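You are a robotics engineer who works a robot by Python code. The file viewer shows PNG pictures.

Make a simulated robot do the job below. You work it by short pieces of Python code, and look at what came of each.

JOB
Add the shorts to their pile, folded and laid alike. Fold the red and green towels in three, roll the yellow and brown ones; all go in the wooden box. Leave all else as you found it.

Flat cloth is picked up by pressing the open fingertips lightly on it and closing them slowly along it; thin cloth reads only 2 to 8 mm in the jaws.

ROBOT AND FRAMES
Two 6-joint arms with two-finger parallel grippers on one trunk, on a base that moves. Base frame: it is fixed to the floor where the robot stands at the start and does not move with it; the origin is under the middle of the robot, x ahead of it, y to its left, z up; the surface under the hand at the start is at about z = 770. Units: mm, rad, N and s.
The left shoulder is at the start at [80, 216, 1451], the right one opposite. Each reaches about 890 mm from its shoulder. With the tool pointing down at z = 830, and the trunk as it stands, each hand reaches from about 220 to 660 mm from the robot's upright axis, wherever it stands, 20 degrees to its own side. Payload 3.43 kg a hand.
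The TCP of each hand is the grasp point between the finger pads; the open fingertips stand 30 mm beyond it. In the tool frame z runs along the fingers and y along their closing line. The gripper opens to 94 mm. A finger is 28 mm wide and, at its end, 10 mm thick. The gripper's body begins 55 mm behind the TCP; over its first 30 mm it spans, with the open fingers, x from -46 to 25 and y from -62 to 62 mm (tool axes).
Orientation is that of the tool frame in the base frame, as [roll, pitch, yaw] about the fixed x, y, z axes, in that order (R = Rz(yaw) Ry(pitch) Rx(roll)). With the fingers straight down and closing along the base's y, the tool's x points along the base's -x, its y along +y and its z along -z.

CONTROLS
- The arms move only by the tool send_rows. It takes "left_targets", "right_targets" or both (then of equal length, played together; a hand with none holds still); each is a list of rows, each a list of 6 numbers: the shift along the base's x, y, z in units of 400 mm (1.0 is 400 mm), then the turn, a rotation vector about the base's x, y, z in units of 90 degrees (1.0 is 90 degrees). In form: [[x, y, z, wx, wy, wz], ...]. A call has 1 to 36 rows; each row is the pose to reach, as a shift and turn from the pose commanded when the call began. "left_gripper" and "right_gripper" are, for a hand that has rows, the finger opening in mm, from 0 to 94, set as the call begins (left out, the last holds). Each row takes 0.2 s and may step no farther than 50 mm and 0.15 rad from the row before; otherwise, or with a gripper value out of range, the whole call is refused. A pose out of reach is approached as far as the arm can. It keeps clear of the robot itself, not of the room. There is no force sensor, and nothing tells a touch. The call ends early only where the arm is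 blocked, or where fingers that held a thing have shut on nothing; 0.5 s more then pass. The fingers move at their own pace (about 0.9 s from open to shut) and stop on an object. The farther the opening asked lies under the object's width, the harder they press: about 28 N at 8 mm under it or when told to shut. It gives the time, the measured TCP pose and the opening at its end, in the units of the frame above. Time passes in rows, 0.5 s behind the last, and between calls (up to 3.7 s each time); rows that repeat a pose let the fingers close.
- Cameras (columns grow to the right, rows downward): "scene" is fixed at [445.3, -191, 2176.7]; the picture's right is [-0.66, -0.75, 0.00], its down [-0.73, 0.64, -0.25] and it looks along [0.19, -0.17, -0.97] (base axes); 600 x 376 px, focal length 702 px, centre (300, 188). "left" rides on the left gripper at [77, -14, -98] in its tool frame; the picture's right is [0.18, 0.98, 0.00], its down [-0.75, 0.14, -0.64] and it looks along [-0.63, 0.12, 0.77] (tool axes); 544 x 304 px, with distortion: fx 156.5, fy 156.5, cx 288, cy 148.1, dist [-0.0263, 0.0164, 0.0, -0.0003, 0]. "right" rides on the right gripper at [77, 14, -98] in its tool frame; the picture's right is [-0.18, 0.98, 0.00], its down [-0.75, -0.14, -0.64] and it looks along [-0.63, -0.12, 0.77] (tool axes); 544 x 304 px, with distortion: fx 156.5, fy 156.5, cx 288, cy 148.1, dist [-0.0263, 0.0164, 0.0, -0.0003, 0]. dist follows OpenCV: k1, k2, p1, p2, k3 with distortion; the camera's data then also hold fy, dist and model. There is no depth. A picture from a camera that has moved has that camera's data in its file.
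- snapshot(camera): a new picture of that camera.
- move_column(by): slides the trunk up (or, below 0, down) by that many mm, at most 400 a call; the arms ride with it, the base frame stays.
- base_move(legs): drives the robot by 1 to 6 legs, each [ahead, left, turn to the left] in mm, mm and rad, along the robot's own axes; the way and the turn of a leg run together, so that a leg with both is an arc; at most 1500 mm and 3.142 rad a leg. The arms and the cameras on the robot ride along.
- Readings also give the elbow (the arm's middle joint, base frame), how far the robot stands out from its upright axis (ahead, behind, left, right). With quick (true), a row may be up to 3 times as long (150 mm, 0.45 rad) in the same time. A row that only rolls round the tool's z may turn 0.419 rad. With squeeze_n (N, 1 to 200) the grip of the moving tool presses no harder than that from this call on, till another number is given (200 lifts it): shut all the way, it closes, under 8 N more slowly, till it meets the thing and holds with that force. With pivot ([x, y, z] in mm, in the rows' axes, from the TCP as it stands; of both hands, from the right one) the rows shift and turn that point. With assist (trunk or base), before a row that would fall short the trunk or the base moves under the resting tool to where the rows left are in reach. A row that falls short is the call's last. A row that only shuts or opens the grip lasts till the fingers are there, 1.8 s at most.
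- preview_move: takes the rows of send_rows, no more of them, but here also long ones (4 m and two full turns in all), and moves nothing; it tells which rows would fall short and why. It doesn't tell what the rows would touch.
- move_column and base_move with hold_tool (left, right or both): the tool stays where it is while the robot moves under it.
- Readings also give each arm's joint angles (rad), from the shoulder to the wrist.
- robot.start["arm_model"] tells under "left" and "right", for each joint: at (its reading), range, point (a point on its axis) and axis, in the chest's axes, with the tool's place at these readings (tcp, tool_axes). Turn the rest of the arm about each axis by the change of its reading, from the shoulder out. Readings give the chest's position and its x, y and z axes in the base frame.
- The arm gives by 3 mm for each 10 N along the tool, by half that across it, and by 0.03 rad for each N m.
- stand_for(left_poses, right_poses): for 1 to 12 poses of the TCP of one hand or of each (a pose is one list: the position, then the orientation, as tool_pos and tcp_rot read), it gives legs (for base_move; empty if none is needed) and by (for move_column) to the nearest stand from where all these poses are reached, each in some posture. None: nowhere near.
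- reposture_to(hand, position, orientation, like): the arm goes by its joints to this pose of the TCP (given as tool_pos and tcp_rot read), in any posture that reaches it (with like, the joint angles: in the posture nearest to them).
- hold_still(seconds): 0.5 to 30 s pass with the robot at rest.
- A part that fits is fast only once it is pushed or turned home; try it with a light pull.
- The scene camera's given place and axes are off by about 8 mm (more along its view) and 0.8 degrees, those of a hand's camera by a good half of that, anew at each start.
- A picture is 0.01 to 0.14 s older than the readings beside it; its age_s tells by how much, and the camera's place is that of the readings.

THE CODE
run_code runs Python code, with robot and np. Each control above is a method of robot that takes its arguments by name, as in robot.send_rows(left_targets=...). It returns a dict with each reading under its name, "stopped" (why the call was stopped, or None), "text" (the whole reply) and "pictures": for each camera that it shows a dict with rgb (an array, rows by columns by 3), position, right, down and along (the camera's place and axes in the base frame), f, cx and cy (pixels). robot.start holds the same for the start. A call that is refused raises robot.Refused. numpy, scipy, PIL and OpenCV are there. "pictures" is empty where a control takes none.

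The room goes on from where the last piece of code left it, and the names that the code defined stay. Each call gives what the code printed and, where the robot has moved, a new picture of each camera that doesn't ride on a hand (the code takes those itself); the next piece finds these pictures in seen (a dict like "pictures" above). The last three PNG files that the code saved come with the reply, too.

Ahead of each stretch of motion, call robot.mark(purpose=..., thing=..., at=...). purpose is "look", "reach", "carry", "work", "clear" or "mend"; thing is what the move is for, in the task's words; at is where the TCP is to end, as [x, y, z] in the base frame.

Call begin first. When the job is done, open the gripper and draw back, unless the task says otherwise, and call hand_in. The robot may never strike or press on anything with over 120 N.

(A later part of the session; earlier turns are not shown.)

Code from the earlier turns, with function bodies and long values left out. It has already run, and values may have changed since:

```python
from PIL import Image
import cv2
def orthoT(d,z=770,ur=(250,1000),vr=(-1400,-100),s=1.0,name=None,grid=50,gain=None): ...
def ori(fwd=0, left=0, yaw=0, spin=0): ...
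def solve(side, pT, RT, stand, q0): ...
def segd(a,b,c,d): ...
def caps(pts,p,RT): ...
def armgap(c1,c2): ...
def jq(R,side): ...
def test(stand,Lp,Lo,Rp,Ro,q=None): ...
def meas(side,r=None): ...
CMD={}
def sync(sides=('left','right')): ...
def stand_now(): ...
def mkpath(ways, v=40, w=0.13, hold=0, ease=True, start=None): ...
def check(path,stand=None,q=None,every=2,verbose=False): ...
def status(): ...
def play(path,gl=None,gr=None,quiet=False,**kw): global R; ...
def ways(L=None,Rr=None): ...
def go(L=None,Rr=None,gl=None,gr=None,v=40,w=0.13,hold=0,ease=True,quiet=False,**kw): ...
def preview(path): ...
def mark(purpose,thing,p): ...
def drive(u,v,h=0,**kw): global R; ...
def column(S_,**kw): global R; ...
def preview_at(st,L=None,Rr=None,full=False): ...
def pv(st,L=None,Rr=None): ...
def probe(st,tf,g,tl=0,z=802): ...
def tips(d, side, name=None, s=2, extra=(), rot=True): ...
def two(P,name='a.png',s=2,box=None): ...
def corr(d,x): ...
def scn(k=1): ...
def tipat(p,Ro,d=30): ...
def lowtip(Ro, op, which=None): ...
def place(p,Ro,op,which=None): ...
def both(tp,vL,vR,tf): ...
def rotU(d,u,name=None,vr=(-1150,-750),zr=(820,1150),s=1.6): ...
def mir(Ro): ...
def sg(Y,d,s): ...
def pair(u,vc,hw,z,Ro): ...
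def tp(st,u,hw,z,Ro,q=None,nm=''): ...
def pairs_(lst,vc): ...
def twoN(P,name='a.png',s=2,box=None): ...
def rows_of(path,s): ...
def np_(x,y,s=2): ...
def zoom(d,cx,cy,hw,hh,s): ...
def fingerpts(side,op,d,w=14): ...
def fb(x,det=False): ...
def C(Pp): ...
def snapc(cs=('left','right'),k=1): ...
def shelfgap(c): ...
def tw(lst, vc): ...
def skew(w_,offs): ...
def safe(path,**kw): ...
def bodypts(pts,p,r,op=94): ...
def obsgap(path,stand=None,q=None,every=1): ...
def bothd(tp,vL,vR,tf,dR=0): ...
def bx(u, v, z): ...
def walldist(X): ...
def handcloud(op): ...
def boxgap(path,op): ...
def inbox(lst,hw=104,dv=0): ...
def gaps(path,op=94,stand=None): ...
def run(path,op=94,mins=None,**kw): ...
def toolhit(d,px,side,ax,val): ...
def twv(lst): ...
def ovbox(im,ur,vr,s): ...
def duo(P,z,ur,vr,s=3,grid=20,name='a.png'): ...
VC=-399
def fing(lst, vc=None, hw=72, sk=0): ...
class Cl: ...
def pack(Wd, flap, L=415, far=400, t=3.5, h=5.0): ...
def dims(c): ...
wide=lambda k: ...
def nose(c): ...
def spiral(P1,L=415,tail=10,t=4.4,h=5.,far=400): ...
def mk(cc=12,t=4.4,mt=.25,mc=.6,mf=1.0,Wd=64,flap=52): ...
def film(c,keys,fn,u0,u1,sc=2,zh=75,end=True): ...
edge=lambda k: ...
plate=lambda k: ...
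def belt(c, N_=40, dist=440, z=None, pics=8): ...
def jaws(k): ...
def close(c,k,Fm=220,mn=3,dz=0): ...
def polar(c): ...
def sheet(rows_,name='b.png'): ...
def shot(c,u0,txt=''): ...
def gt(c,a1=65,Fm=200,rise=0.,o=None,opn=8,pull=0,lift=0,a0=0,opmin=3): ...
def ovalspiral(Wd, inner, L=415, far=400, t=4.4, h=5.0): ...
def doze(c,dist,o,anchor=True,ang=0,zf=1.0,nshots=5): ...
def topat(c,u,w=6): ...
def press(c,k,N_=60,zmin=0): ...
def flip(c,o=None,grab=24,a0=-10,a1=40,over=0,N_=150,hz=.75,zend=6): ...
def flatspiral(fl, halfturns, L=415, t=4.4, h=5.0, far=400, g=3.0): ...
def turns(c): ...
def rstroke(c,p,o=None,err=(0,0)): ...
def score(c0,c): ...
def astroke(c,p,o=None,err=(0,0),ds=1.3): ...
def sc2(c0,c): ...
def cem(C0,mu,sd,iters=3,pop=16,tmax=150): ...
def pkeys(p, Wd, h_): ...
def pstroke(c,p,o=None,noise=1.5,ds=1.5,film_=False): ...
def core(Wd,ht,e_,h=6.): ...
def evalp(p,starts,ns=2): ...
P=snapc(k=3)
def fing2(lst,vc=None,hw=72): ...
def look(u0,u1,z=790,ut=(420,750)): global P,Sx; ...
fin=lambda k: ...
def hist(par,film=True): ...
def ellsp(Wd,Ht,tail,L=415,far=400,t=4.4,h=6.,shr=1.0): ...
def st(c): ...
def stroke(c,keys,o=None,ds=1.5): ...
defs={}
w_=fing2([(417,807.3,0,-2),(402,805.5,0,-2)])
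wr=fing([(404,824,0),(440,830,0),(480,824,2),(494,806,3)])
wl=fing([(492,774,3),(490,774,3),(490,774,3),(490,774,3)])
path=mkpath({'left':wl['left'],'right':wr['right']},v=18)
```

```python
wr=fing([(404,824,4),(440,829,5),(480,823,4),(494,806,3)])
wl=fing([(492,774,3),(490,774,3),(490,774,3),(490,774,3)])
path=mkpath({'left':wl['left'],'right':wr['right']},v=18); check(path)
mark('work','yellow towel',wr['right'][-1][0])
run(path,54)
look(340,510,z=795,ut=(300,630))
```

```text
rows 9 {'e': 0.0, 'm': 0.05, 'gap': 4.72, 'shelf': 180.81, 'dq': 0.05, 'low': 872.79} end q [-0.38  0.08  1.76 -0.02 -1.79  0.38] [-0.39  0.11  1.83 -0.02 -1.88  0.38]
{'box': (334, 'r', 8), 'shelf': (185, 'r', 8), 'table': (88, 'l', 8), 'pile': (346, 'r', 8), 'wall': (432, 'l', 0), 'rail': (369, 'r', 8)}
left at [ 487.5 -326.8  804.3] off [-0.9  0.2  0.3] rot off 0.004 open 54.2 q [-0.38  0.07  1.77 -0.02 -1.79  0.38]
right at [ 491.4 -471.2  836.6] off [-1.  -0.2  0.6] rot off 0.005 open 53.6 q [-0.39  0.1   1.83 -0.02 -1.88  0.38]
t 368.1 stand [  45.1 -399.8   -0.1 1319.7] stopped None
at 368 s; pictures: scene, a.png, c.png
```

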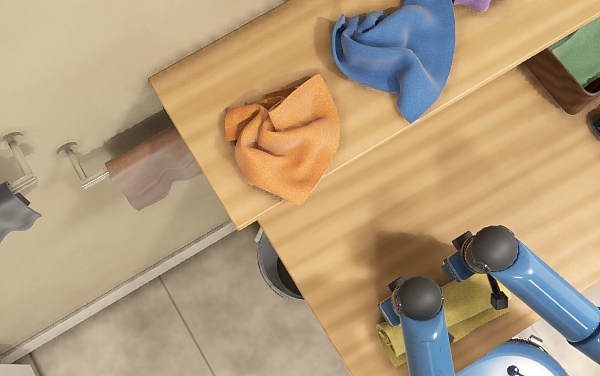

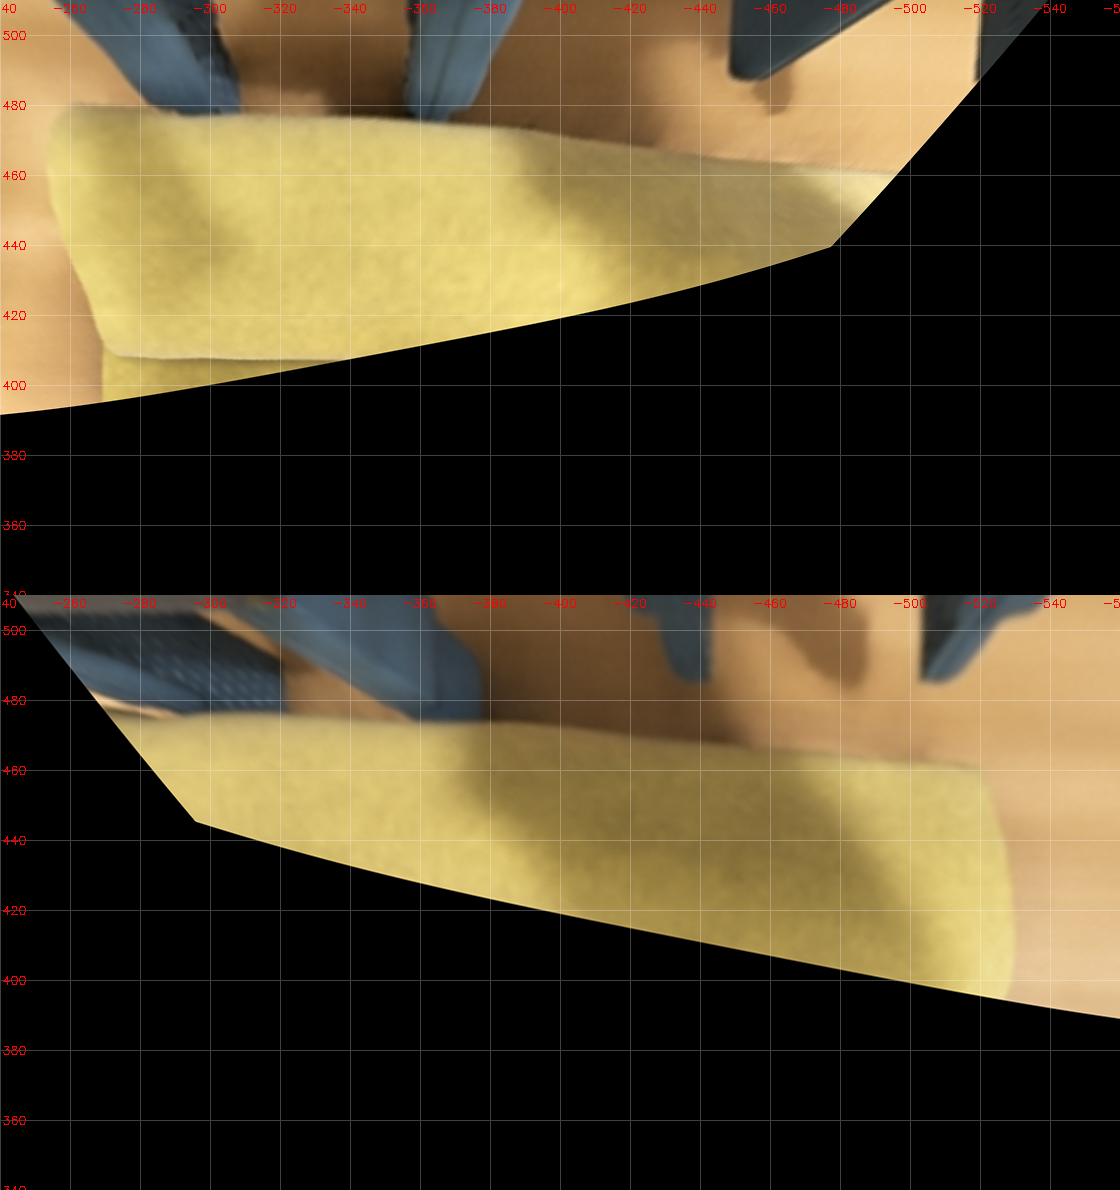

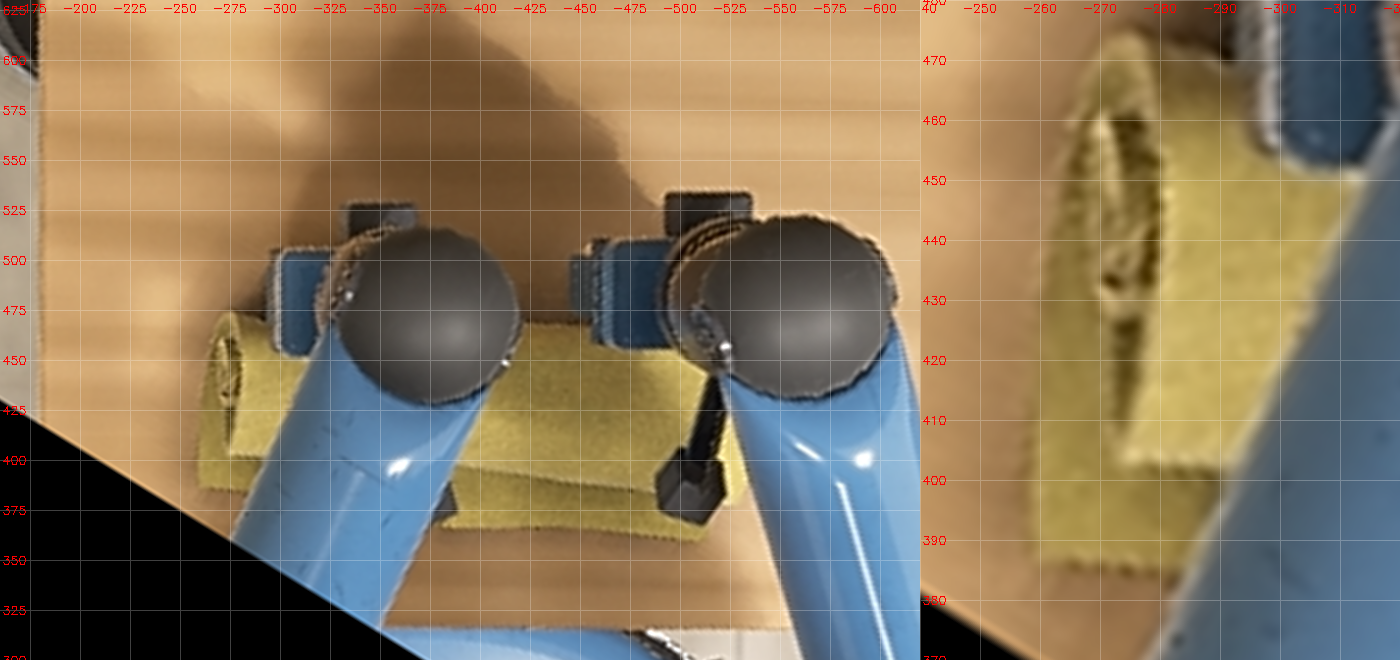

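```python
wl=fing([(490,774,3),(490,774,3),(483,774,3),(468,787,3),(452,799,3),(434,807,3),(414,810,3)])
wr=fing([(487,786,3),(482,773.5,3),(475,773.5,3),(461,787,3),(446,799,3),(429,806,3),(411,808.5,3)])
path=mkpath({'left':wl['left'],'right':wr['right']},v=10); check(path)
mark('work','yellow towel',wl['left'][-1][0])
run(path,54)
look(320,490,z=800,ut=(290,620))
```

```text
rows 14 {'e': 0.0, 'm': 0.08, 'gap': -1.92, 'shelf': 184.62, 'dq': 0.04, 'low': 872.57} end q [-0.48 -0.09  2.06 -0.03 -1.92  0.47] [-0.49 -0.1   2.06 -0.03 -1.92  0.48]
{'box': (335, 'r', 0), 'shelf': (189, 'r', 0), 'table': (87, 'r', 3), 'pile': (343, 'r', 4), 'wall': (434, 'r', 0), 'rail': (372, 'r', 0)}
left at [ 411.3 -327.4  840.3] off [-1.2 -0.4  0.3] rot off 0.004 open 54.2 q [-0.48 -0.09  2.06 -0.03 -1.92  0.47]
right at [ 408.  -470.9  839. ] off [-1.4  0.1  0.5] rot off 0.005 open 53.6 q [-0.49 -0.1   2.07 -0.03 -1.92  0.48]
t 371.3 stand [  45.1 -399.8   -0.1 1319.7] stopped None
at 372 s; pictures: scene, a.png, c.png
```

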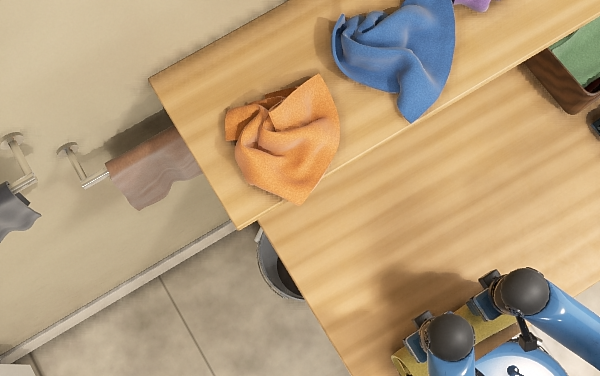

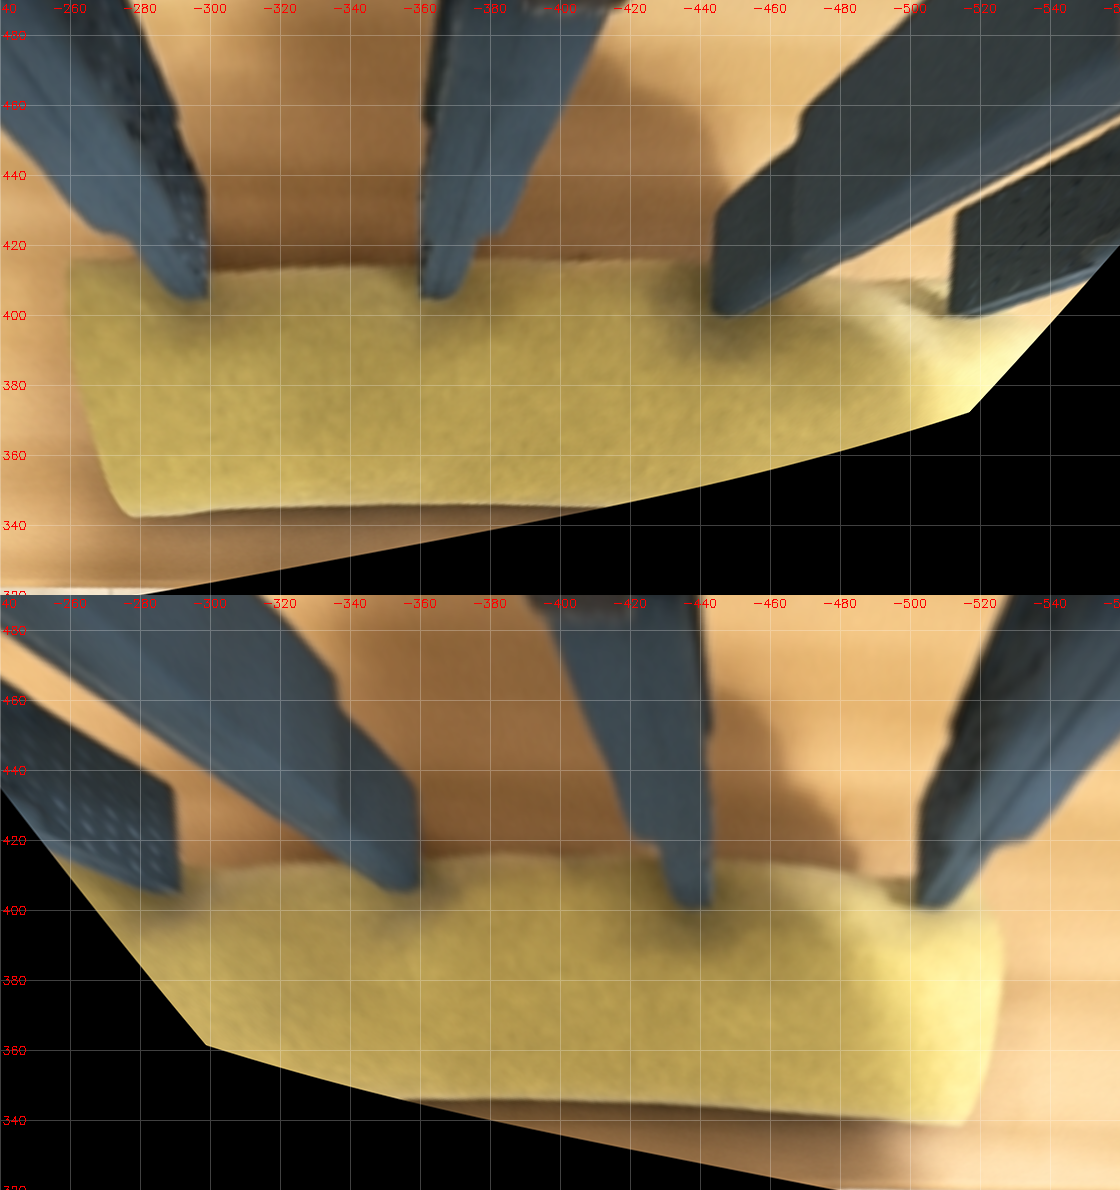

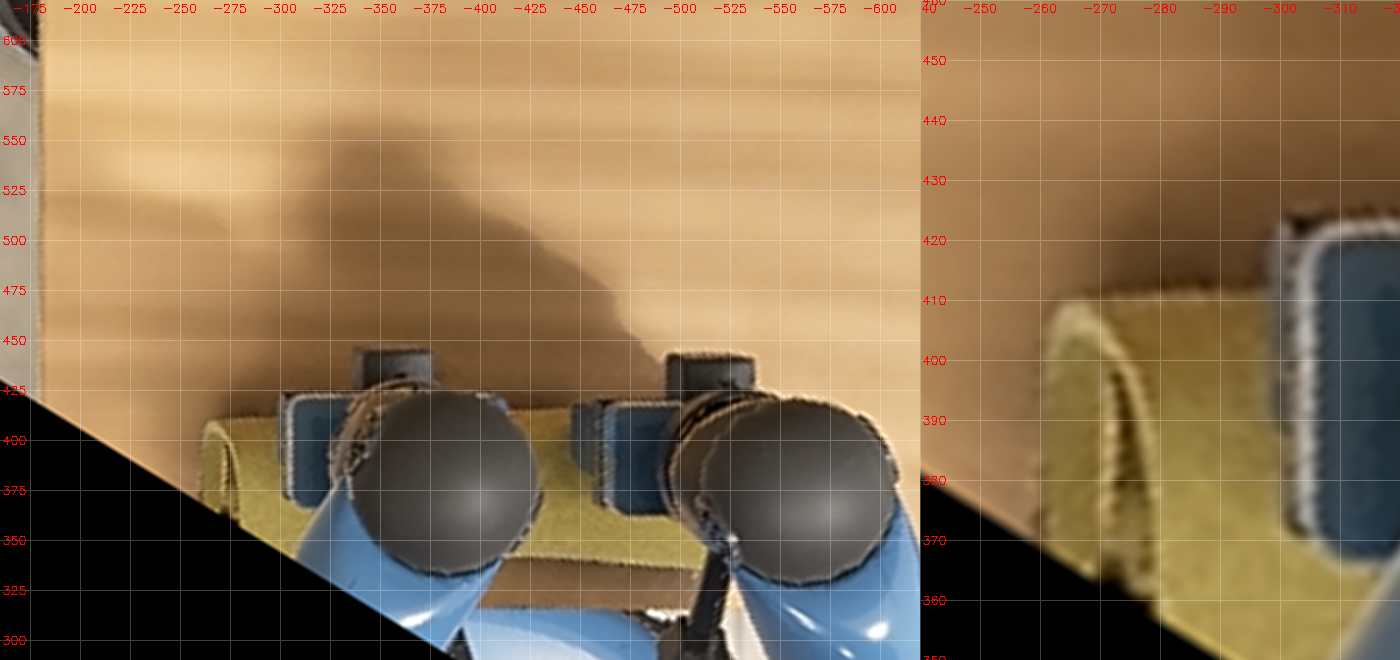

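```python
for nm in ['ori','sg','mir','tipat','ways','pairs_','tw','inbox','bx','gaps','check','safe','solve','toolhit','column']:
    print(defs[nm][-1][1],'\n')
print(ori(spin=-90).round(2)); print(ori(fwd=10,spin=-90).round(2))
```

```text
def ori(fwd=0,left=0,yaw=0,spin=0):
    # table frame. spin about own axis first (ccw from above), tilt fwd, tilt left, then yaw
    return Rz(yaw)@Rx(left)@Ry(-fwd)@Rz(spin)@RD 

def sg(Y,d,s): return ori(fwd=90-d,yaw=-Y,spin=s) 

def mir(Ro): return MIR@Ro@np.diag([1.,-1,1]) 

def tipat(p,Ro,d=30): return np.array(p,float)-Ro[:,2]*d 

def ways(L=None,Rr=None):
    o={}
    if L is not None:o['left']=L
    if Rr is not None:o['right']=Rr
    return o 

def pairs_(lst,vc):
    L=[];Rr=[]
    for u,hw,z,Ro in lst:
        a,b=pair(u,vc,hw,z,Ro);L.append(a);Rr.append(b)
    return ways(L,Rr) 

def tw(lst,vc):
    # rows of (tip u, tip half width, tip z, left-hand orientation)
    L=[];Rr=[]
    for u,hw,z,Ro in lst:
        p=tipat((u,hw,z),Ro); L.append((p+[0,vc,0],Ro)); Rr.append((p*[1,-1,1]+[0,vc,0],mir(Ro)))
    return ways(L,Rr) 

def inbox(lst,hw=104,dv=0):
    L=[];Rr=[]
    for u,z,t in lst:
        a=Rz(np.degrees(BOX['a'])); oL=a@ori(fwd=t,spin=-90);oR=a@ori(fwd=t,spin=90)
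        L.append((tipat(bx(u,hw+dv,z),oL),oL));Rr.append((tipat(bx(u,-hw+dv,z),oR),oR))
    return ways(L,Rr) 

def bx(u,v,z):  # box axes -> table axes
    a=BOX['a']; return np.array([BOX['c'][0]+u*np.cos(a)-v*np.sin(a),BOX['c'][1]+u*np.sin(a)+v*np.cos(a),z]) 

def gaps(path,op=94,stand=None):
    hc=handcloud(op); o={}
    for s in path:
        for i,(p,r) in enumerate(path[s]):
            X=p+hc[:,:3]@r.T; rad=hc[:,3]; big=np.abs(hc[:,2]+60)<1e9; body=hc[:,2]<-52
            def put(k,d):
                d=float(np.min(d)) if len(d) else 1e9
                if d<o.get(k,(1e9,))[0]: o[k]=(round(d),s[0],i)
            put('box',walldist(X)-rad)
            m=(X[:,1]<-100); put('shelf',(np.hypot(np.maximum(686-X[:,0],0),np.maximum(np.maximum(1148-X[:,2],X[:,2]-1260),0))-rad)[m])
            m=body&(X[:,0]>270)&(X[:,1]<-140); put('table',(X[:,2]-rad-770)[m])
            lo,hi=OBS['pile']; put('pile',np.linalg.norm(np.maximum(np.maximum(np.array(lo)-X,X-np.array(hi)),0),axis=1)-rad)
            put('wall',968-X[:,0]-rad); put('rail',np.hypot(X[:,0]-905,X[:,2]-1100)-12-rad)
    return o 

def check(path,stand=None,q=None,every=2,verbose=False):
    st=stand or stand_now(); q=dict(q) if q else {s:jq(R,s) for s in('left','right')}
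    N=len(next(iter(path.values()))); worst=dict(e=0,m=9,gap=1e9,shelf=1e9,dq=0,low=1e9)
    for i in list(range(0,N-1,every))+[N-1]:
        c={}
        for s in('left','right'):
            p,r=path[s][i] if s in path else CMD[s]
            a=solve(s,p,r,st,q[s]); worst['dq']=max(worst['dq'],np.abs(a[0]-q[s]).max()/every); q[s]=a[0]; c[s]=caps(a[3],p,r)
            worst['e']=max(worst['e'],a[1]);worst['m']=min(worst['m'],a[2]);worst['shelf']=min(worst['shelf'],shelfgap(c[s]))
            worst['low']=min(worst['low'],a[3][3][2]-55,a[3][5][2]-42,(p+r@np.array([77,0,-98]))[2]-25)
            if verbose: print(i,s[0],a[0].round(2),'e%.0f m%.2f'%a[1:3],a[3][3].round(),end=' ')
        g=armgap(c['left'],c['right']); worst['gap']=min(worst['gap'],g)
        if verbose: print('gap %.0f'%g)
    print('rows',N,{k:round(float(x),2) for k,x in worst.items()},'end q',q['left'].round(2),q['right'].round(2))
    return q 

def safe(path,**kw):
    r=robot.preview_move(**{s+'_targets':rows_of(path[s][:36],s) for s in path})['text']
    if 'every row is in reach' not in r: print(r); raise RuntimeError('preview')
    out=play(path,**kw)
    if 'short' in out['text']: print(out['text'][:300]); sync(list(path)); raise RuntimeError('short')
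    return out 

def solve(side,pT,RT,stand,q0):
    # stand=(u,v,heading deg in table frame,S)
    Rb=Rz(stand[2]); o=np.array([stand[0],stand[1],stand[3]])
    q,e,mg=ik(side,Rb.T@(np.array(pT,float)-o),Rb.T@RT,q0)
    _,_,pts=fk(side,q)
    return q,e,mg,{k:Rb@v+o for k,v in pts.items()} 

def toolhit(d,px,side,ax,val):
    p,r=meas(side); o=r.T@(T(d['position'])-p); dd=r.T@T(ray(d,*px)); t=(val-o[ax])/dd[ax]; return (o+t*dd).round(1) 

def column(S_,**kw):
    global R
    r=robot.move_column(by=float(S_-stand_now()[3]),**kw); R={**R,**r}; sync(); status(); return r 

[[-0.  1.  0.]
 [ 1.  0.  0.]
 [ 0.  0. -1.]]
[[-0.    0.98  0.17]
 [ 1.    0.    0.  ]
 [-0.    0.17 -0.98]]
at 372 s; pictures: none, as the robot has not moved
```

```python
def lp(u,v,z,t,s): o_=ori(fwd=t,spin=s); return (tipat((u,v,z),o_),o_)
Lw=[lp(414,-322,826,5,-8),lp(396,-310,830,6,-50),lp(379,-319,822,4,-90),lp(378,-321,800,2,-90)]
path=mkpath({'left':Lw},v=16,w=0.145); path['right']=[CMD['right']]*len(path['left']); check(path); print(gaps(path,94))
mark('reach','yellow towel',Lw[-1][0])
run(path,94,gl=94)
look(320,490,z=800,ut=(290,620)); two(P,'b.png',2.5)
```

```text
rows 14 {'e': 0.0, 'm': 0.06, 'gap': 1.7, 'shelf': 253.31, 'dq': 0.14, 'low': 900.59} end q [-0.51 -0.18  2.12 -0.02 -1.9  -1.07] [-0.49 -0.1   2.06 -0.03 -1.92  0.48]
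{'box': (365, 'r', 13), 'shelf': (257, 'l', 0), 'table': (113, 'l', 13), 'pile': (340, 'r', 13), 'wall': (500, 'l', 3), 'rail': (450, 'l', 2)}
{'box': (365, 'r', 13), 'shelf': (257, 'l', 0), 'table': (113, 'l', 13), 'pile': (340, 'r', 13), 'wall': (500, 'l', 3), 'rail': (450, 'l', 2)}
left at [ 376.5 -320.9  830.3] off [-0.4  0.1  0.3] rot off 0.006 open 94.1 q [-0.51 -0.18  2.12 -0.01 -1.9  -1.07]
right at [ 408.2 -470.8  839. ] off [-1.2  0.2  0.5] rot off 0.005 open 53.6 q [-0.49 -0.1   2.07 -0.03 -1.92  0.48]
t 375.0 stand [  45.1 -399.7   -0.1 1319.7] stopped None
Traceback (most recent call last):
  File "code179", line 6, in <module>
    look(320,490,z=800,ut=(290,620)); two(P,'b.png',2.5)
                                      ~~~^^^^^^^^^^^^^^^
  File "code20", line 6, in two
    ims=[np.array(crop(P[k],box or (0,0,544,304),s,None)) for k in ('left','right') if k in P]
                  ~~~~^^^^^^^^^^^^^^^^^^^^^^^^^^^^^^^^^^
  File "code6", line 10, in crop
    im=Image.fromarray(a).crop(box); im=im.resize((im.width*s,im.height*s),Image.LANCZOS);
                                        ~~~~~~~~~^^^^^^^^^^^^^^^^^^^^^^^^^^^^^^^^^^^^^^^^
TypeError: 'float' object cannot be interpreted as an integer
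at 375 s; pictures: scene, a.png, c.png
```

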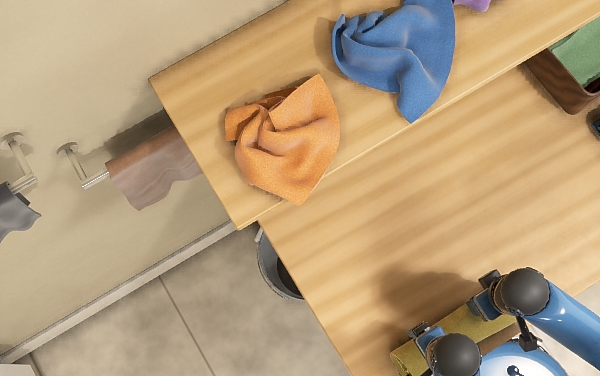

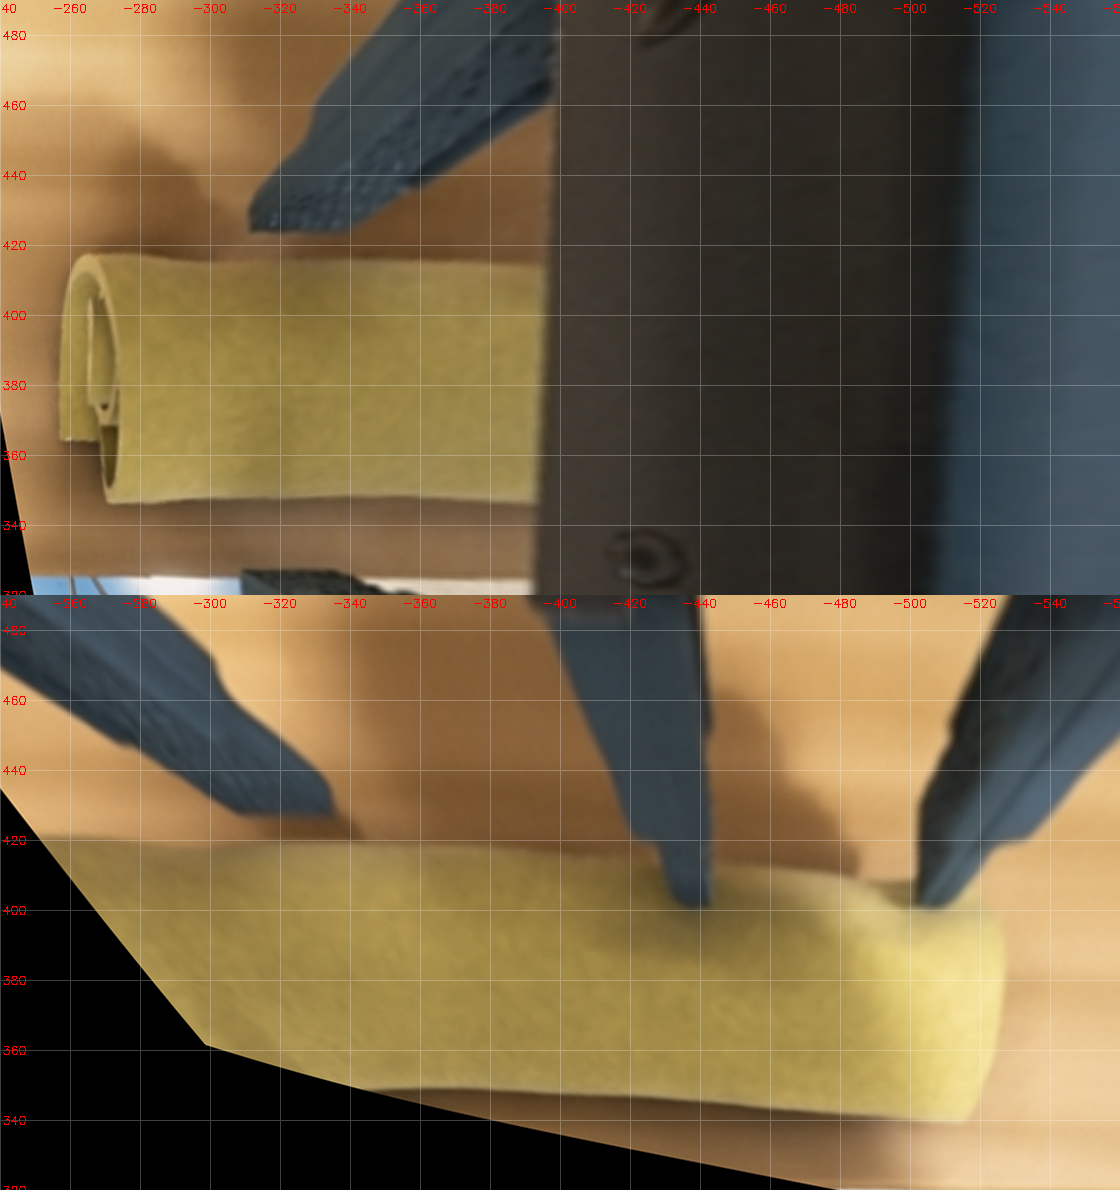

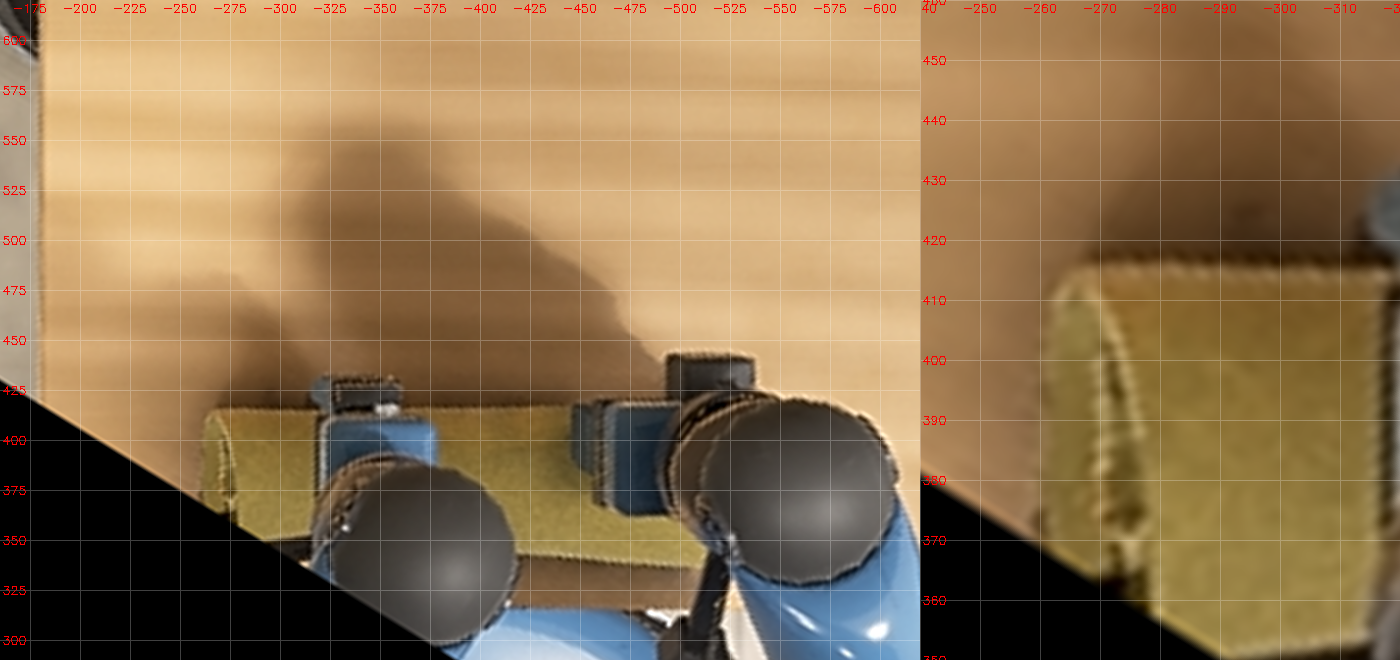

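```python
P=snapc(k=8)
a_=orthoT(P['left'],z=795,ur=(335,430),vr=(-300,-245),s=10,grid=100)
a_=cv2.resize(a_,None,fx=2.2,fy=1,interpolation=cv2.INTER_CUBIC)
Image.fromarray(a_).save('a.png'); two(P,'b.png',2)
```

```text
at 375 s; pictures: a.png, b.png
```

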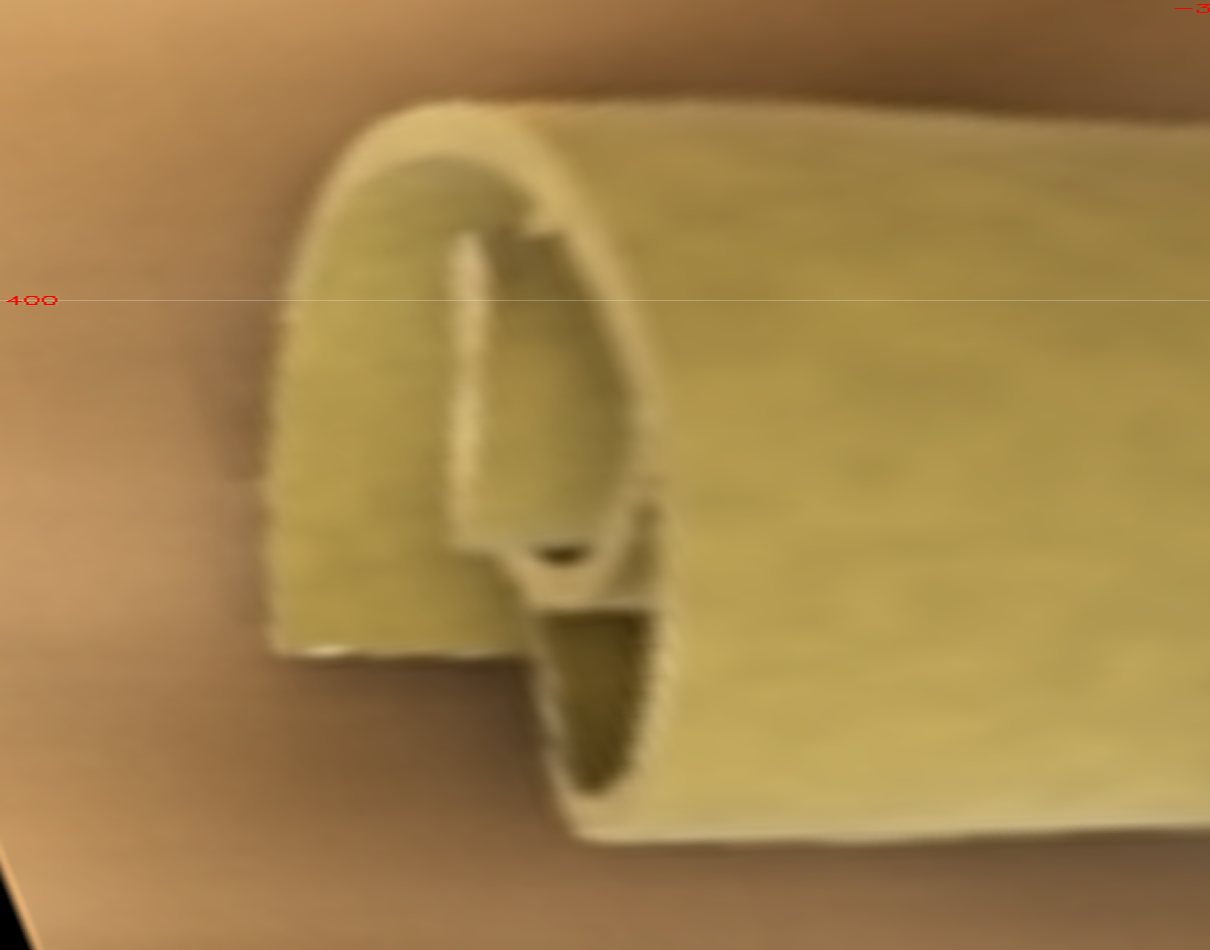

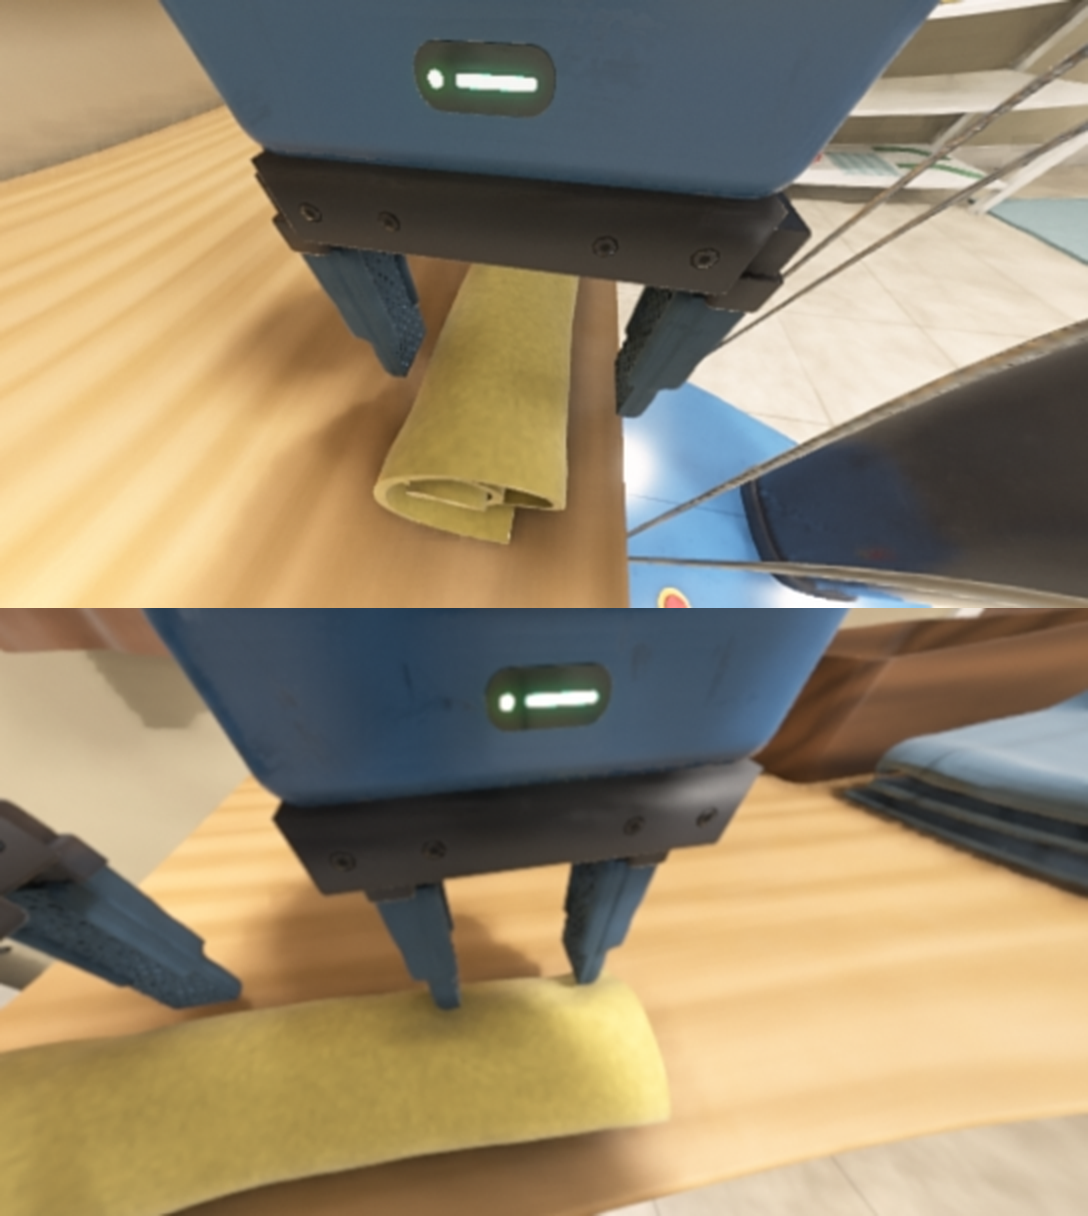

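```python
Lw=[lp(376,-321,779,1,-90),lp(376,-321,776,1,-90),lp(376,-321,776,1,-90),lp(376,-321,776,1,-90),lp(376,-321,776,1,-90)]
Rw=[lp(411,-475,824,5,6),lp(394,-484,830,6,50),lp(377,-477,822,4,90),lp(376,-475,800,2,90),lp(376,-475,792,1.5,90)]
path=mkpath({'left':Lw,'right':Rw},v=16,w=0.145); check(path)
mark('reach','yellow towel',Rw[-1][0])
run(path,94,gl=94,gr=94)
P=snapc(k=6)
a_=orthoT(P['left'],z=795,ur=(320,440),vr=(-400,-240),s=5,grid=20);b_=orthoT(P['right'],z=795,ur=(320,440),vr=(-560,-400),s=5,grid=20)
Image.fromarray(np.hstack([a_,b_])).save('a.png'); two(P,'b.png',3,box=(100,120,460,304))
```

```text
rows 15 {'e': 0.0, 'm': 0.06, 'gap': 40.41, 'shelf': 256.53, 'dq': 0.14, 'low': 878.98} end q [-0.51 -0.19  2.05 -0.01 -1.84 -1.07] [-0.52 -0.18  2.09 -0.01 -1.89 -1.06]
{'box': (360, 'r', 14), 'shelf': (260, 'r', 0), 'table': (90, 'l', 14), 'pile': (300, 'r', 14), 'wall': (503, 'r', 4), 'rail': (453, 'r', 3)}
left at [ 374.9 -320.9  806.9] off [-0.6  0.1  0.9] rot off 0.005 open 94.1 q [-0.5  -0.19  2.05 -0.   -1.84 -1.07]
right at [ 374.1 -475.3  822.4] off [-1.1 -0.3  0.4] rot off 0.005 open 93.6 q [-0.52 -0.19  2.1  -0.01 -1.88 -1.06]
t 378.2 stand [  45.  -400.    -0.1 1319.7] stopped None
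at 378 s; pictures: scene, a.png, b.png
```

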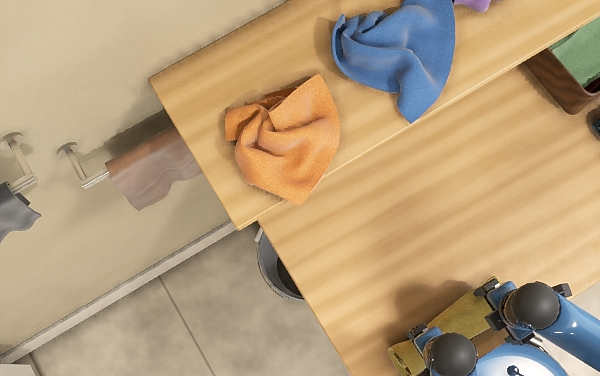

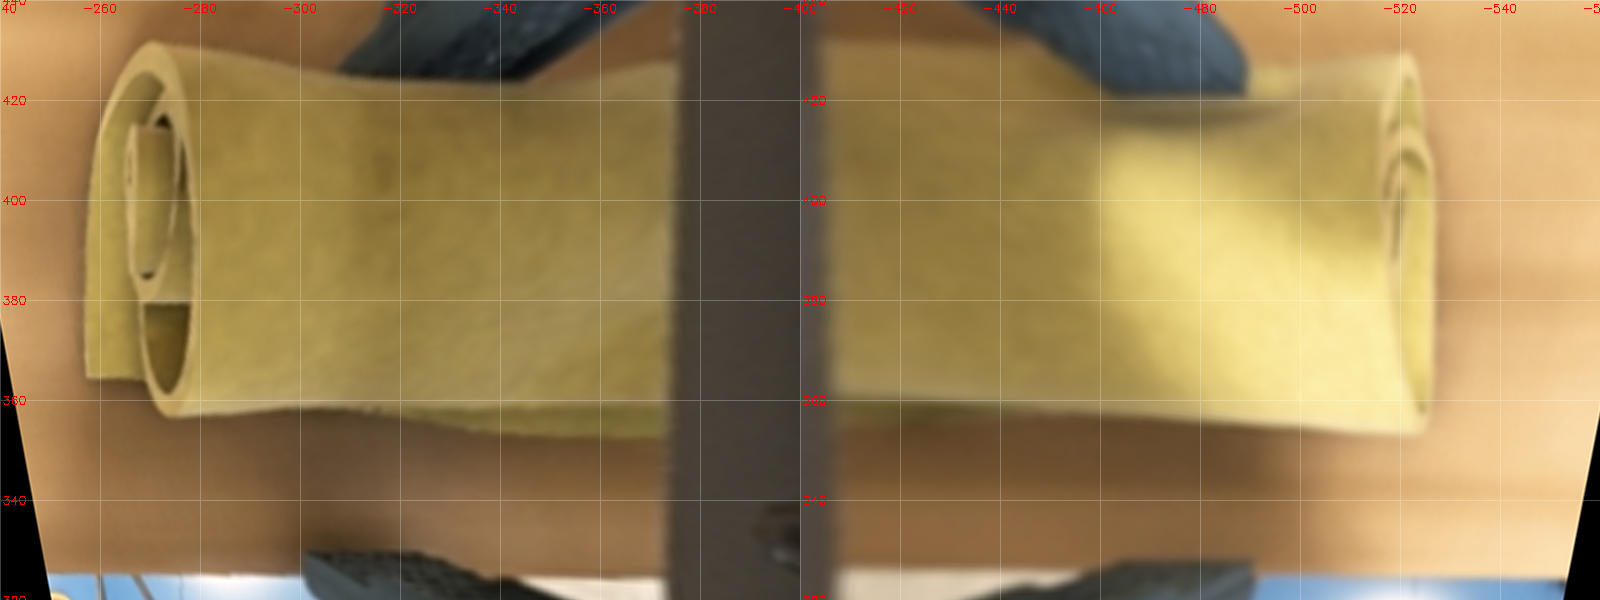

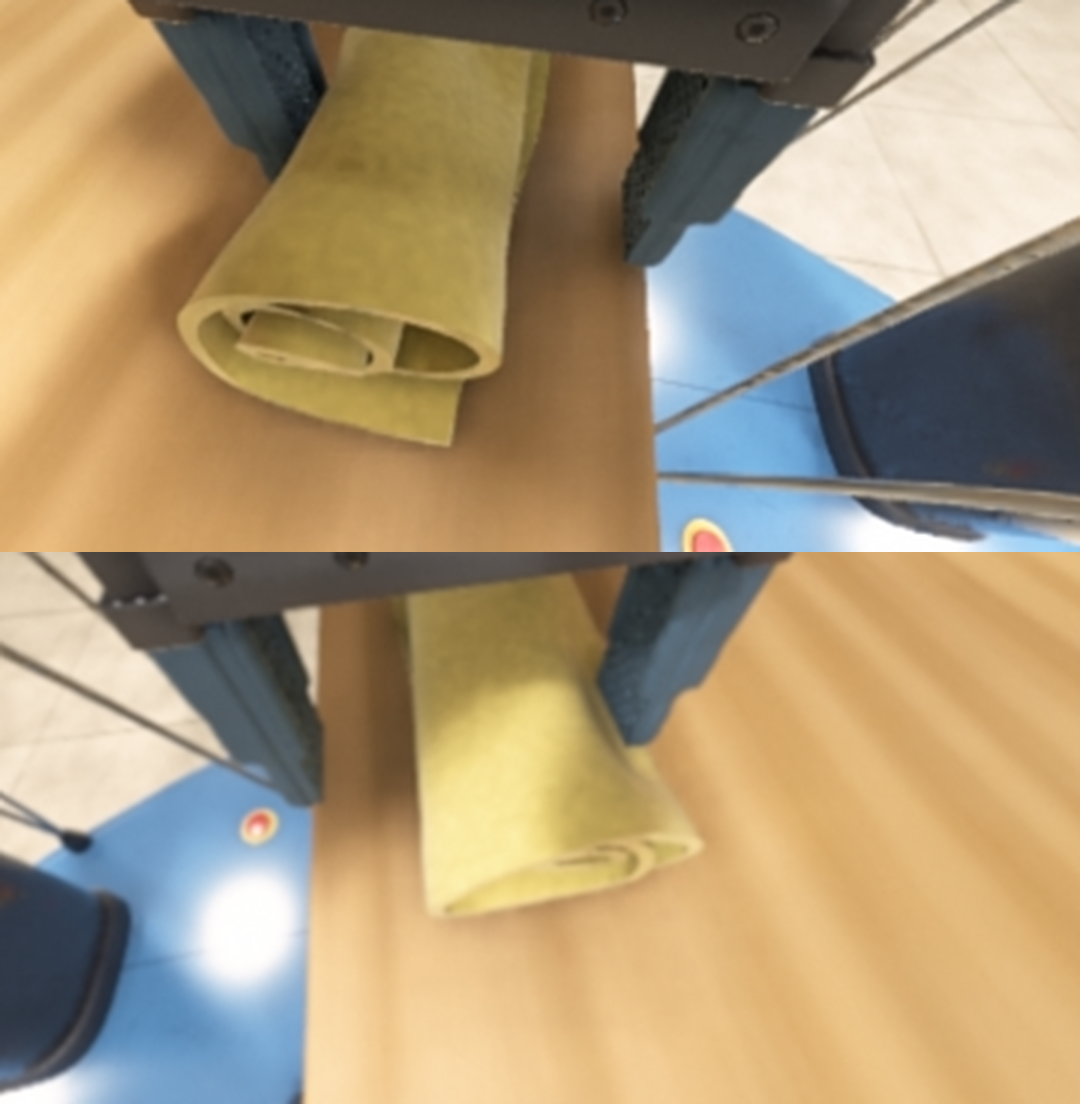

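```python
Lw=[lp(376,-321,776,1,-90)]*4
Rw=[lp(384,-475,794,1.5,90),lp(389,-475,788,1,90),lp(388,-475,776,1,90),lp(377,-475,776,1,90)]
path=mkpath({'left':Lw,'right':Rw},v=11); 
mark('reach','yellow towel',lp(384,-475,785,0,90)[0])
run(path,94)
Lw=[lp(378,-321,780,1,-90),lp(384,-321,785,0,-90)];Rw=[lp(378,-475,780,1,90),lp(384,-475,785,0,90)]
path=mkpath({'left':Lw,'right':Rw},v=5,ease=False,hold=1); check(path)
run(path,60,gl=38,gr=38)
def ends(u0,u1,z,vc=None,name='a.png'):
    global P
    vc=VC if vc is None else vc
    P=snapc(k=5)
    a_=orthoT(P['left'],z=z,ur=(u0,u1),vr=(vc,vc+160),s=5,grid=20);b_=orthoT(P['right'],z=z,ur=(u0,u1),vr=(vc-160,vc),s=5,grid=20)
    Image.fromarray(np.hstack([a_,b_])).save(name); two(P,'b.png',3,box=(100,120,460,304))
ends(320,440,800)
```

```text
{'box': (350, 'r', 2), 'shelf': (281, 'r', 1), 'table': (90, 'r', 5), 'pile': (296, 'r', 5), 'wall': (514, 'r', 2), 'rail': (469, 'r', 2)}
left at [ 374.9 -320.9  806.8] off [-0.6  0.1  0.8] rot off 0.005 open 94.1 q [-0.5  -0.19  2.05 -0.   -1.84 -1.07]
right at [ 375.8 -475.3  805.9] off [-0.7 -0.3 -0.1] rot off 0.003 open 93.6 q [-0.52 -0.18  2.04 -0.   -1.84 -1.06]
t 379.9 stand [  44.9 -399.9   -0.1 1319.7] stopped None
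rows 4 {'e': 0.0, 'm': 0.12, 'gap': 63.92, 'shelf': 278.16, 'dq': 0.02, 'low': 882.8} end q [-0.48 -0.16  2.05  0.   -1.89 -1.08] [-0.5  -0.15  2.04  0.   -1.89 -1.07]
{'box': (352, 'r', 2), 'shelf': (282, 'l', 2), 'table': (94, 'r', 0), 'pile': (297, 'r', 0), 'wall': (522, 'r', 3), 'rail': (469, 'l', 2)}
left at [ 383.  -321.2  815.6] off [-1.  -0.2  0.6] rot off 0.005 open 38.1 q [-0.48 -0.16  2.05  0.   -1.89 -1.09]
right at [ 383.3 -475.2  815.6] off [-0.7 -0.2  0.6] rot off 0.003 open 37.4 q [-0.5  -0.15  2.04  0.   -1.89 -1.08]
t 381.3 stand [  45.1 -399.8   -0.1 1319.7] stopped None
at 381 s; pictures: scene, a.png, b.png
```

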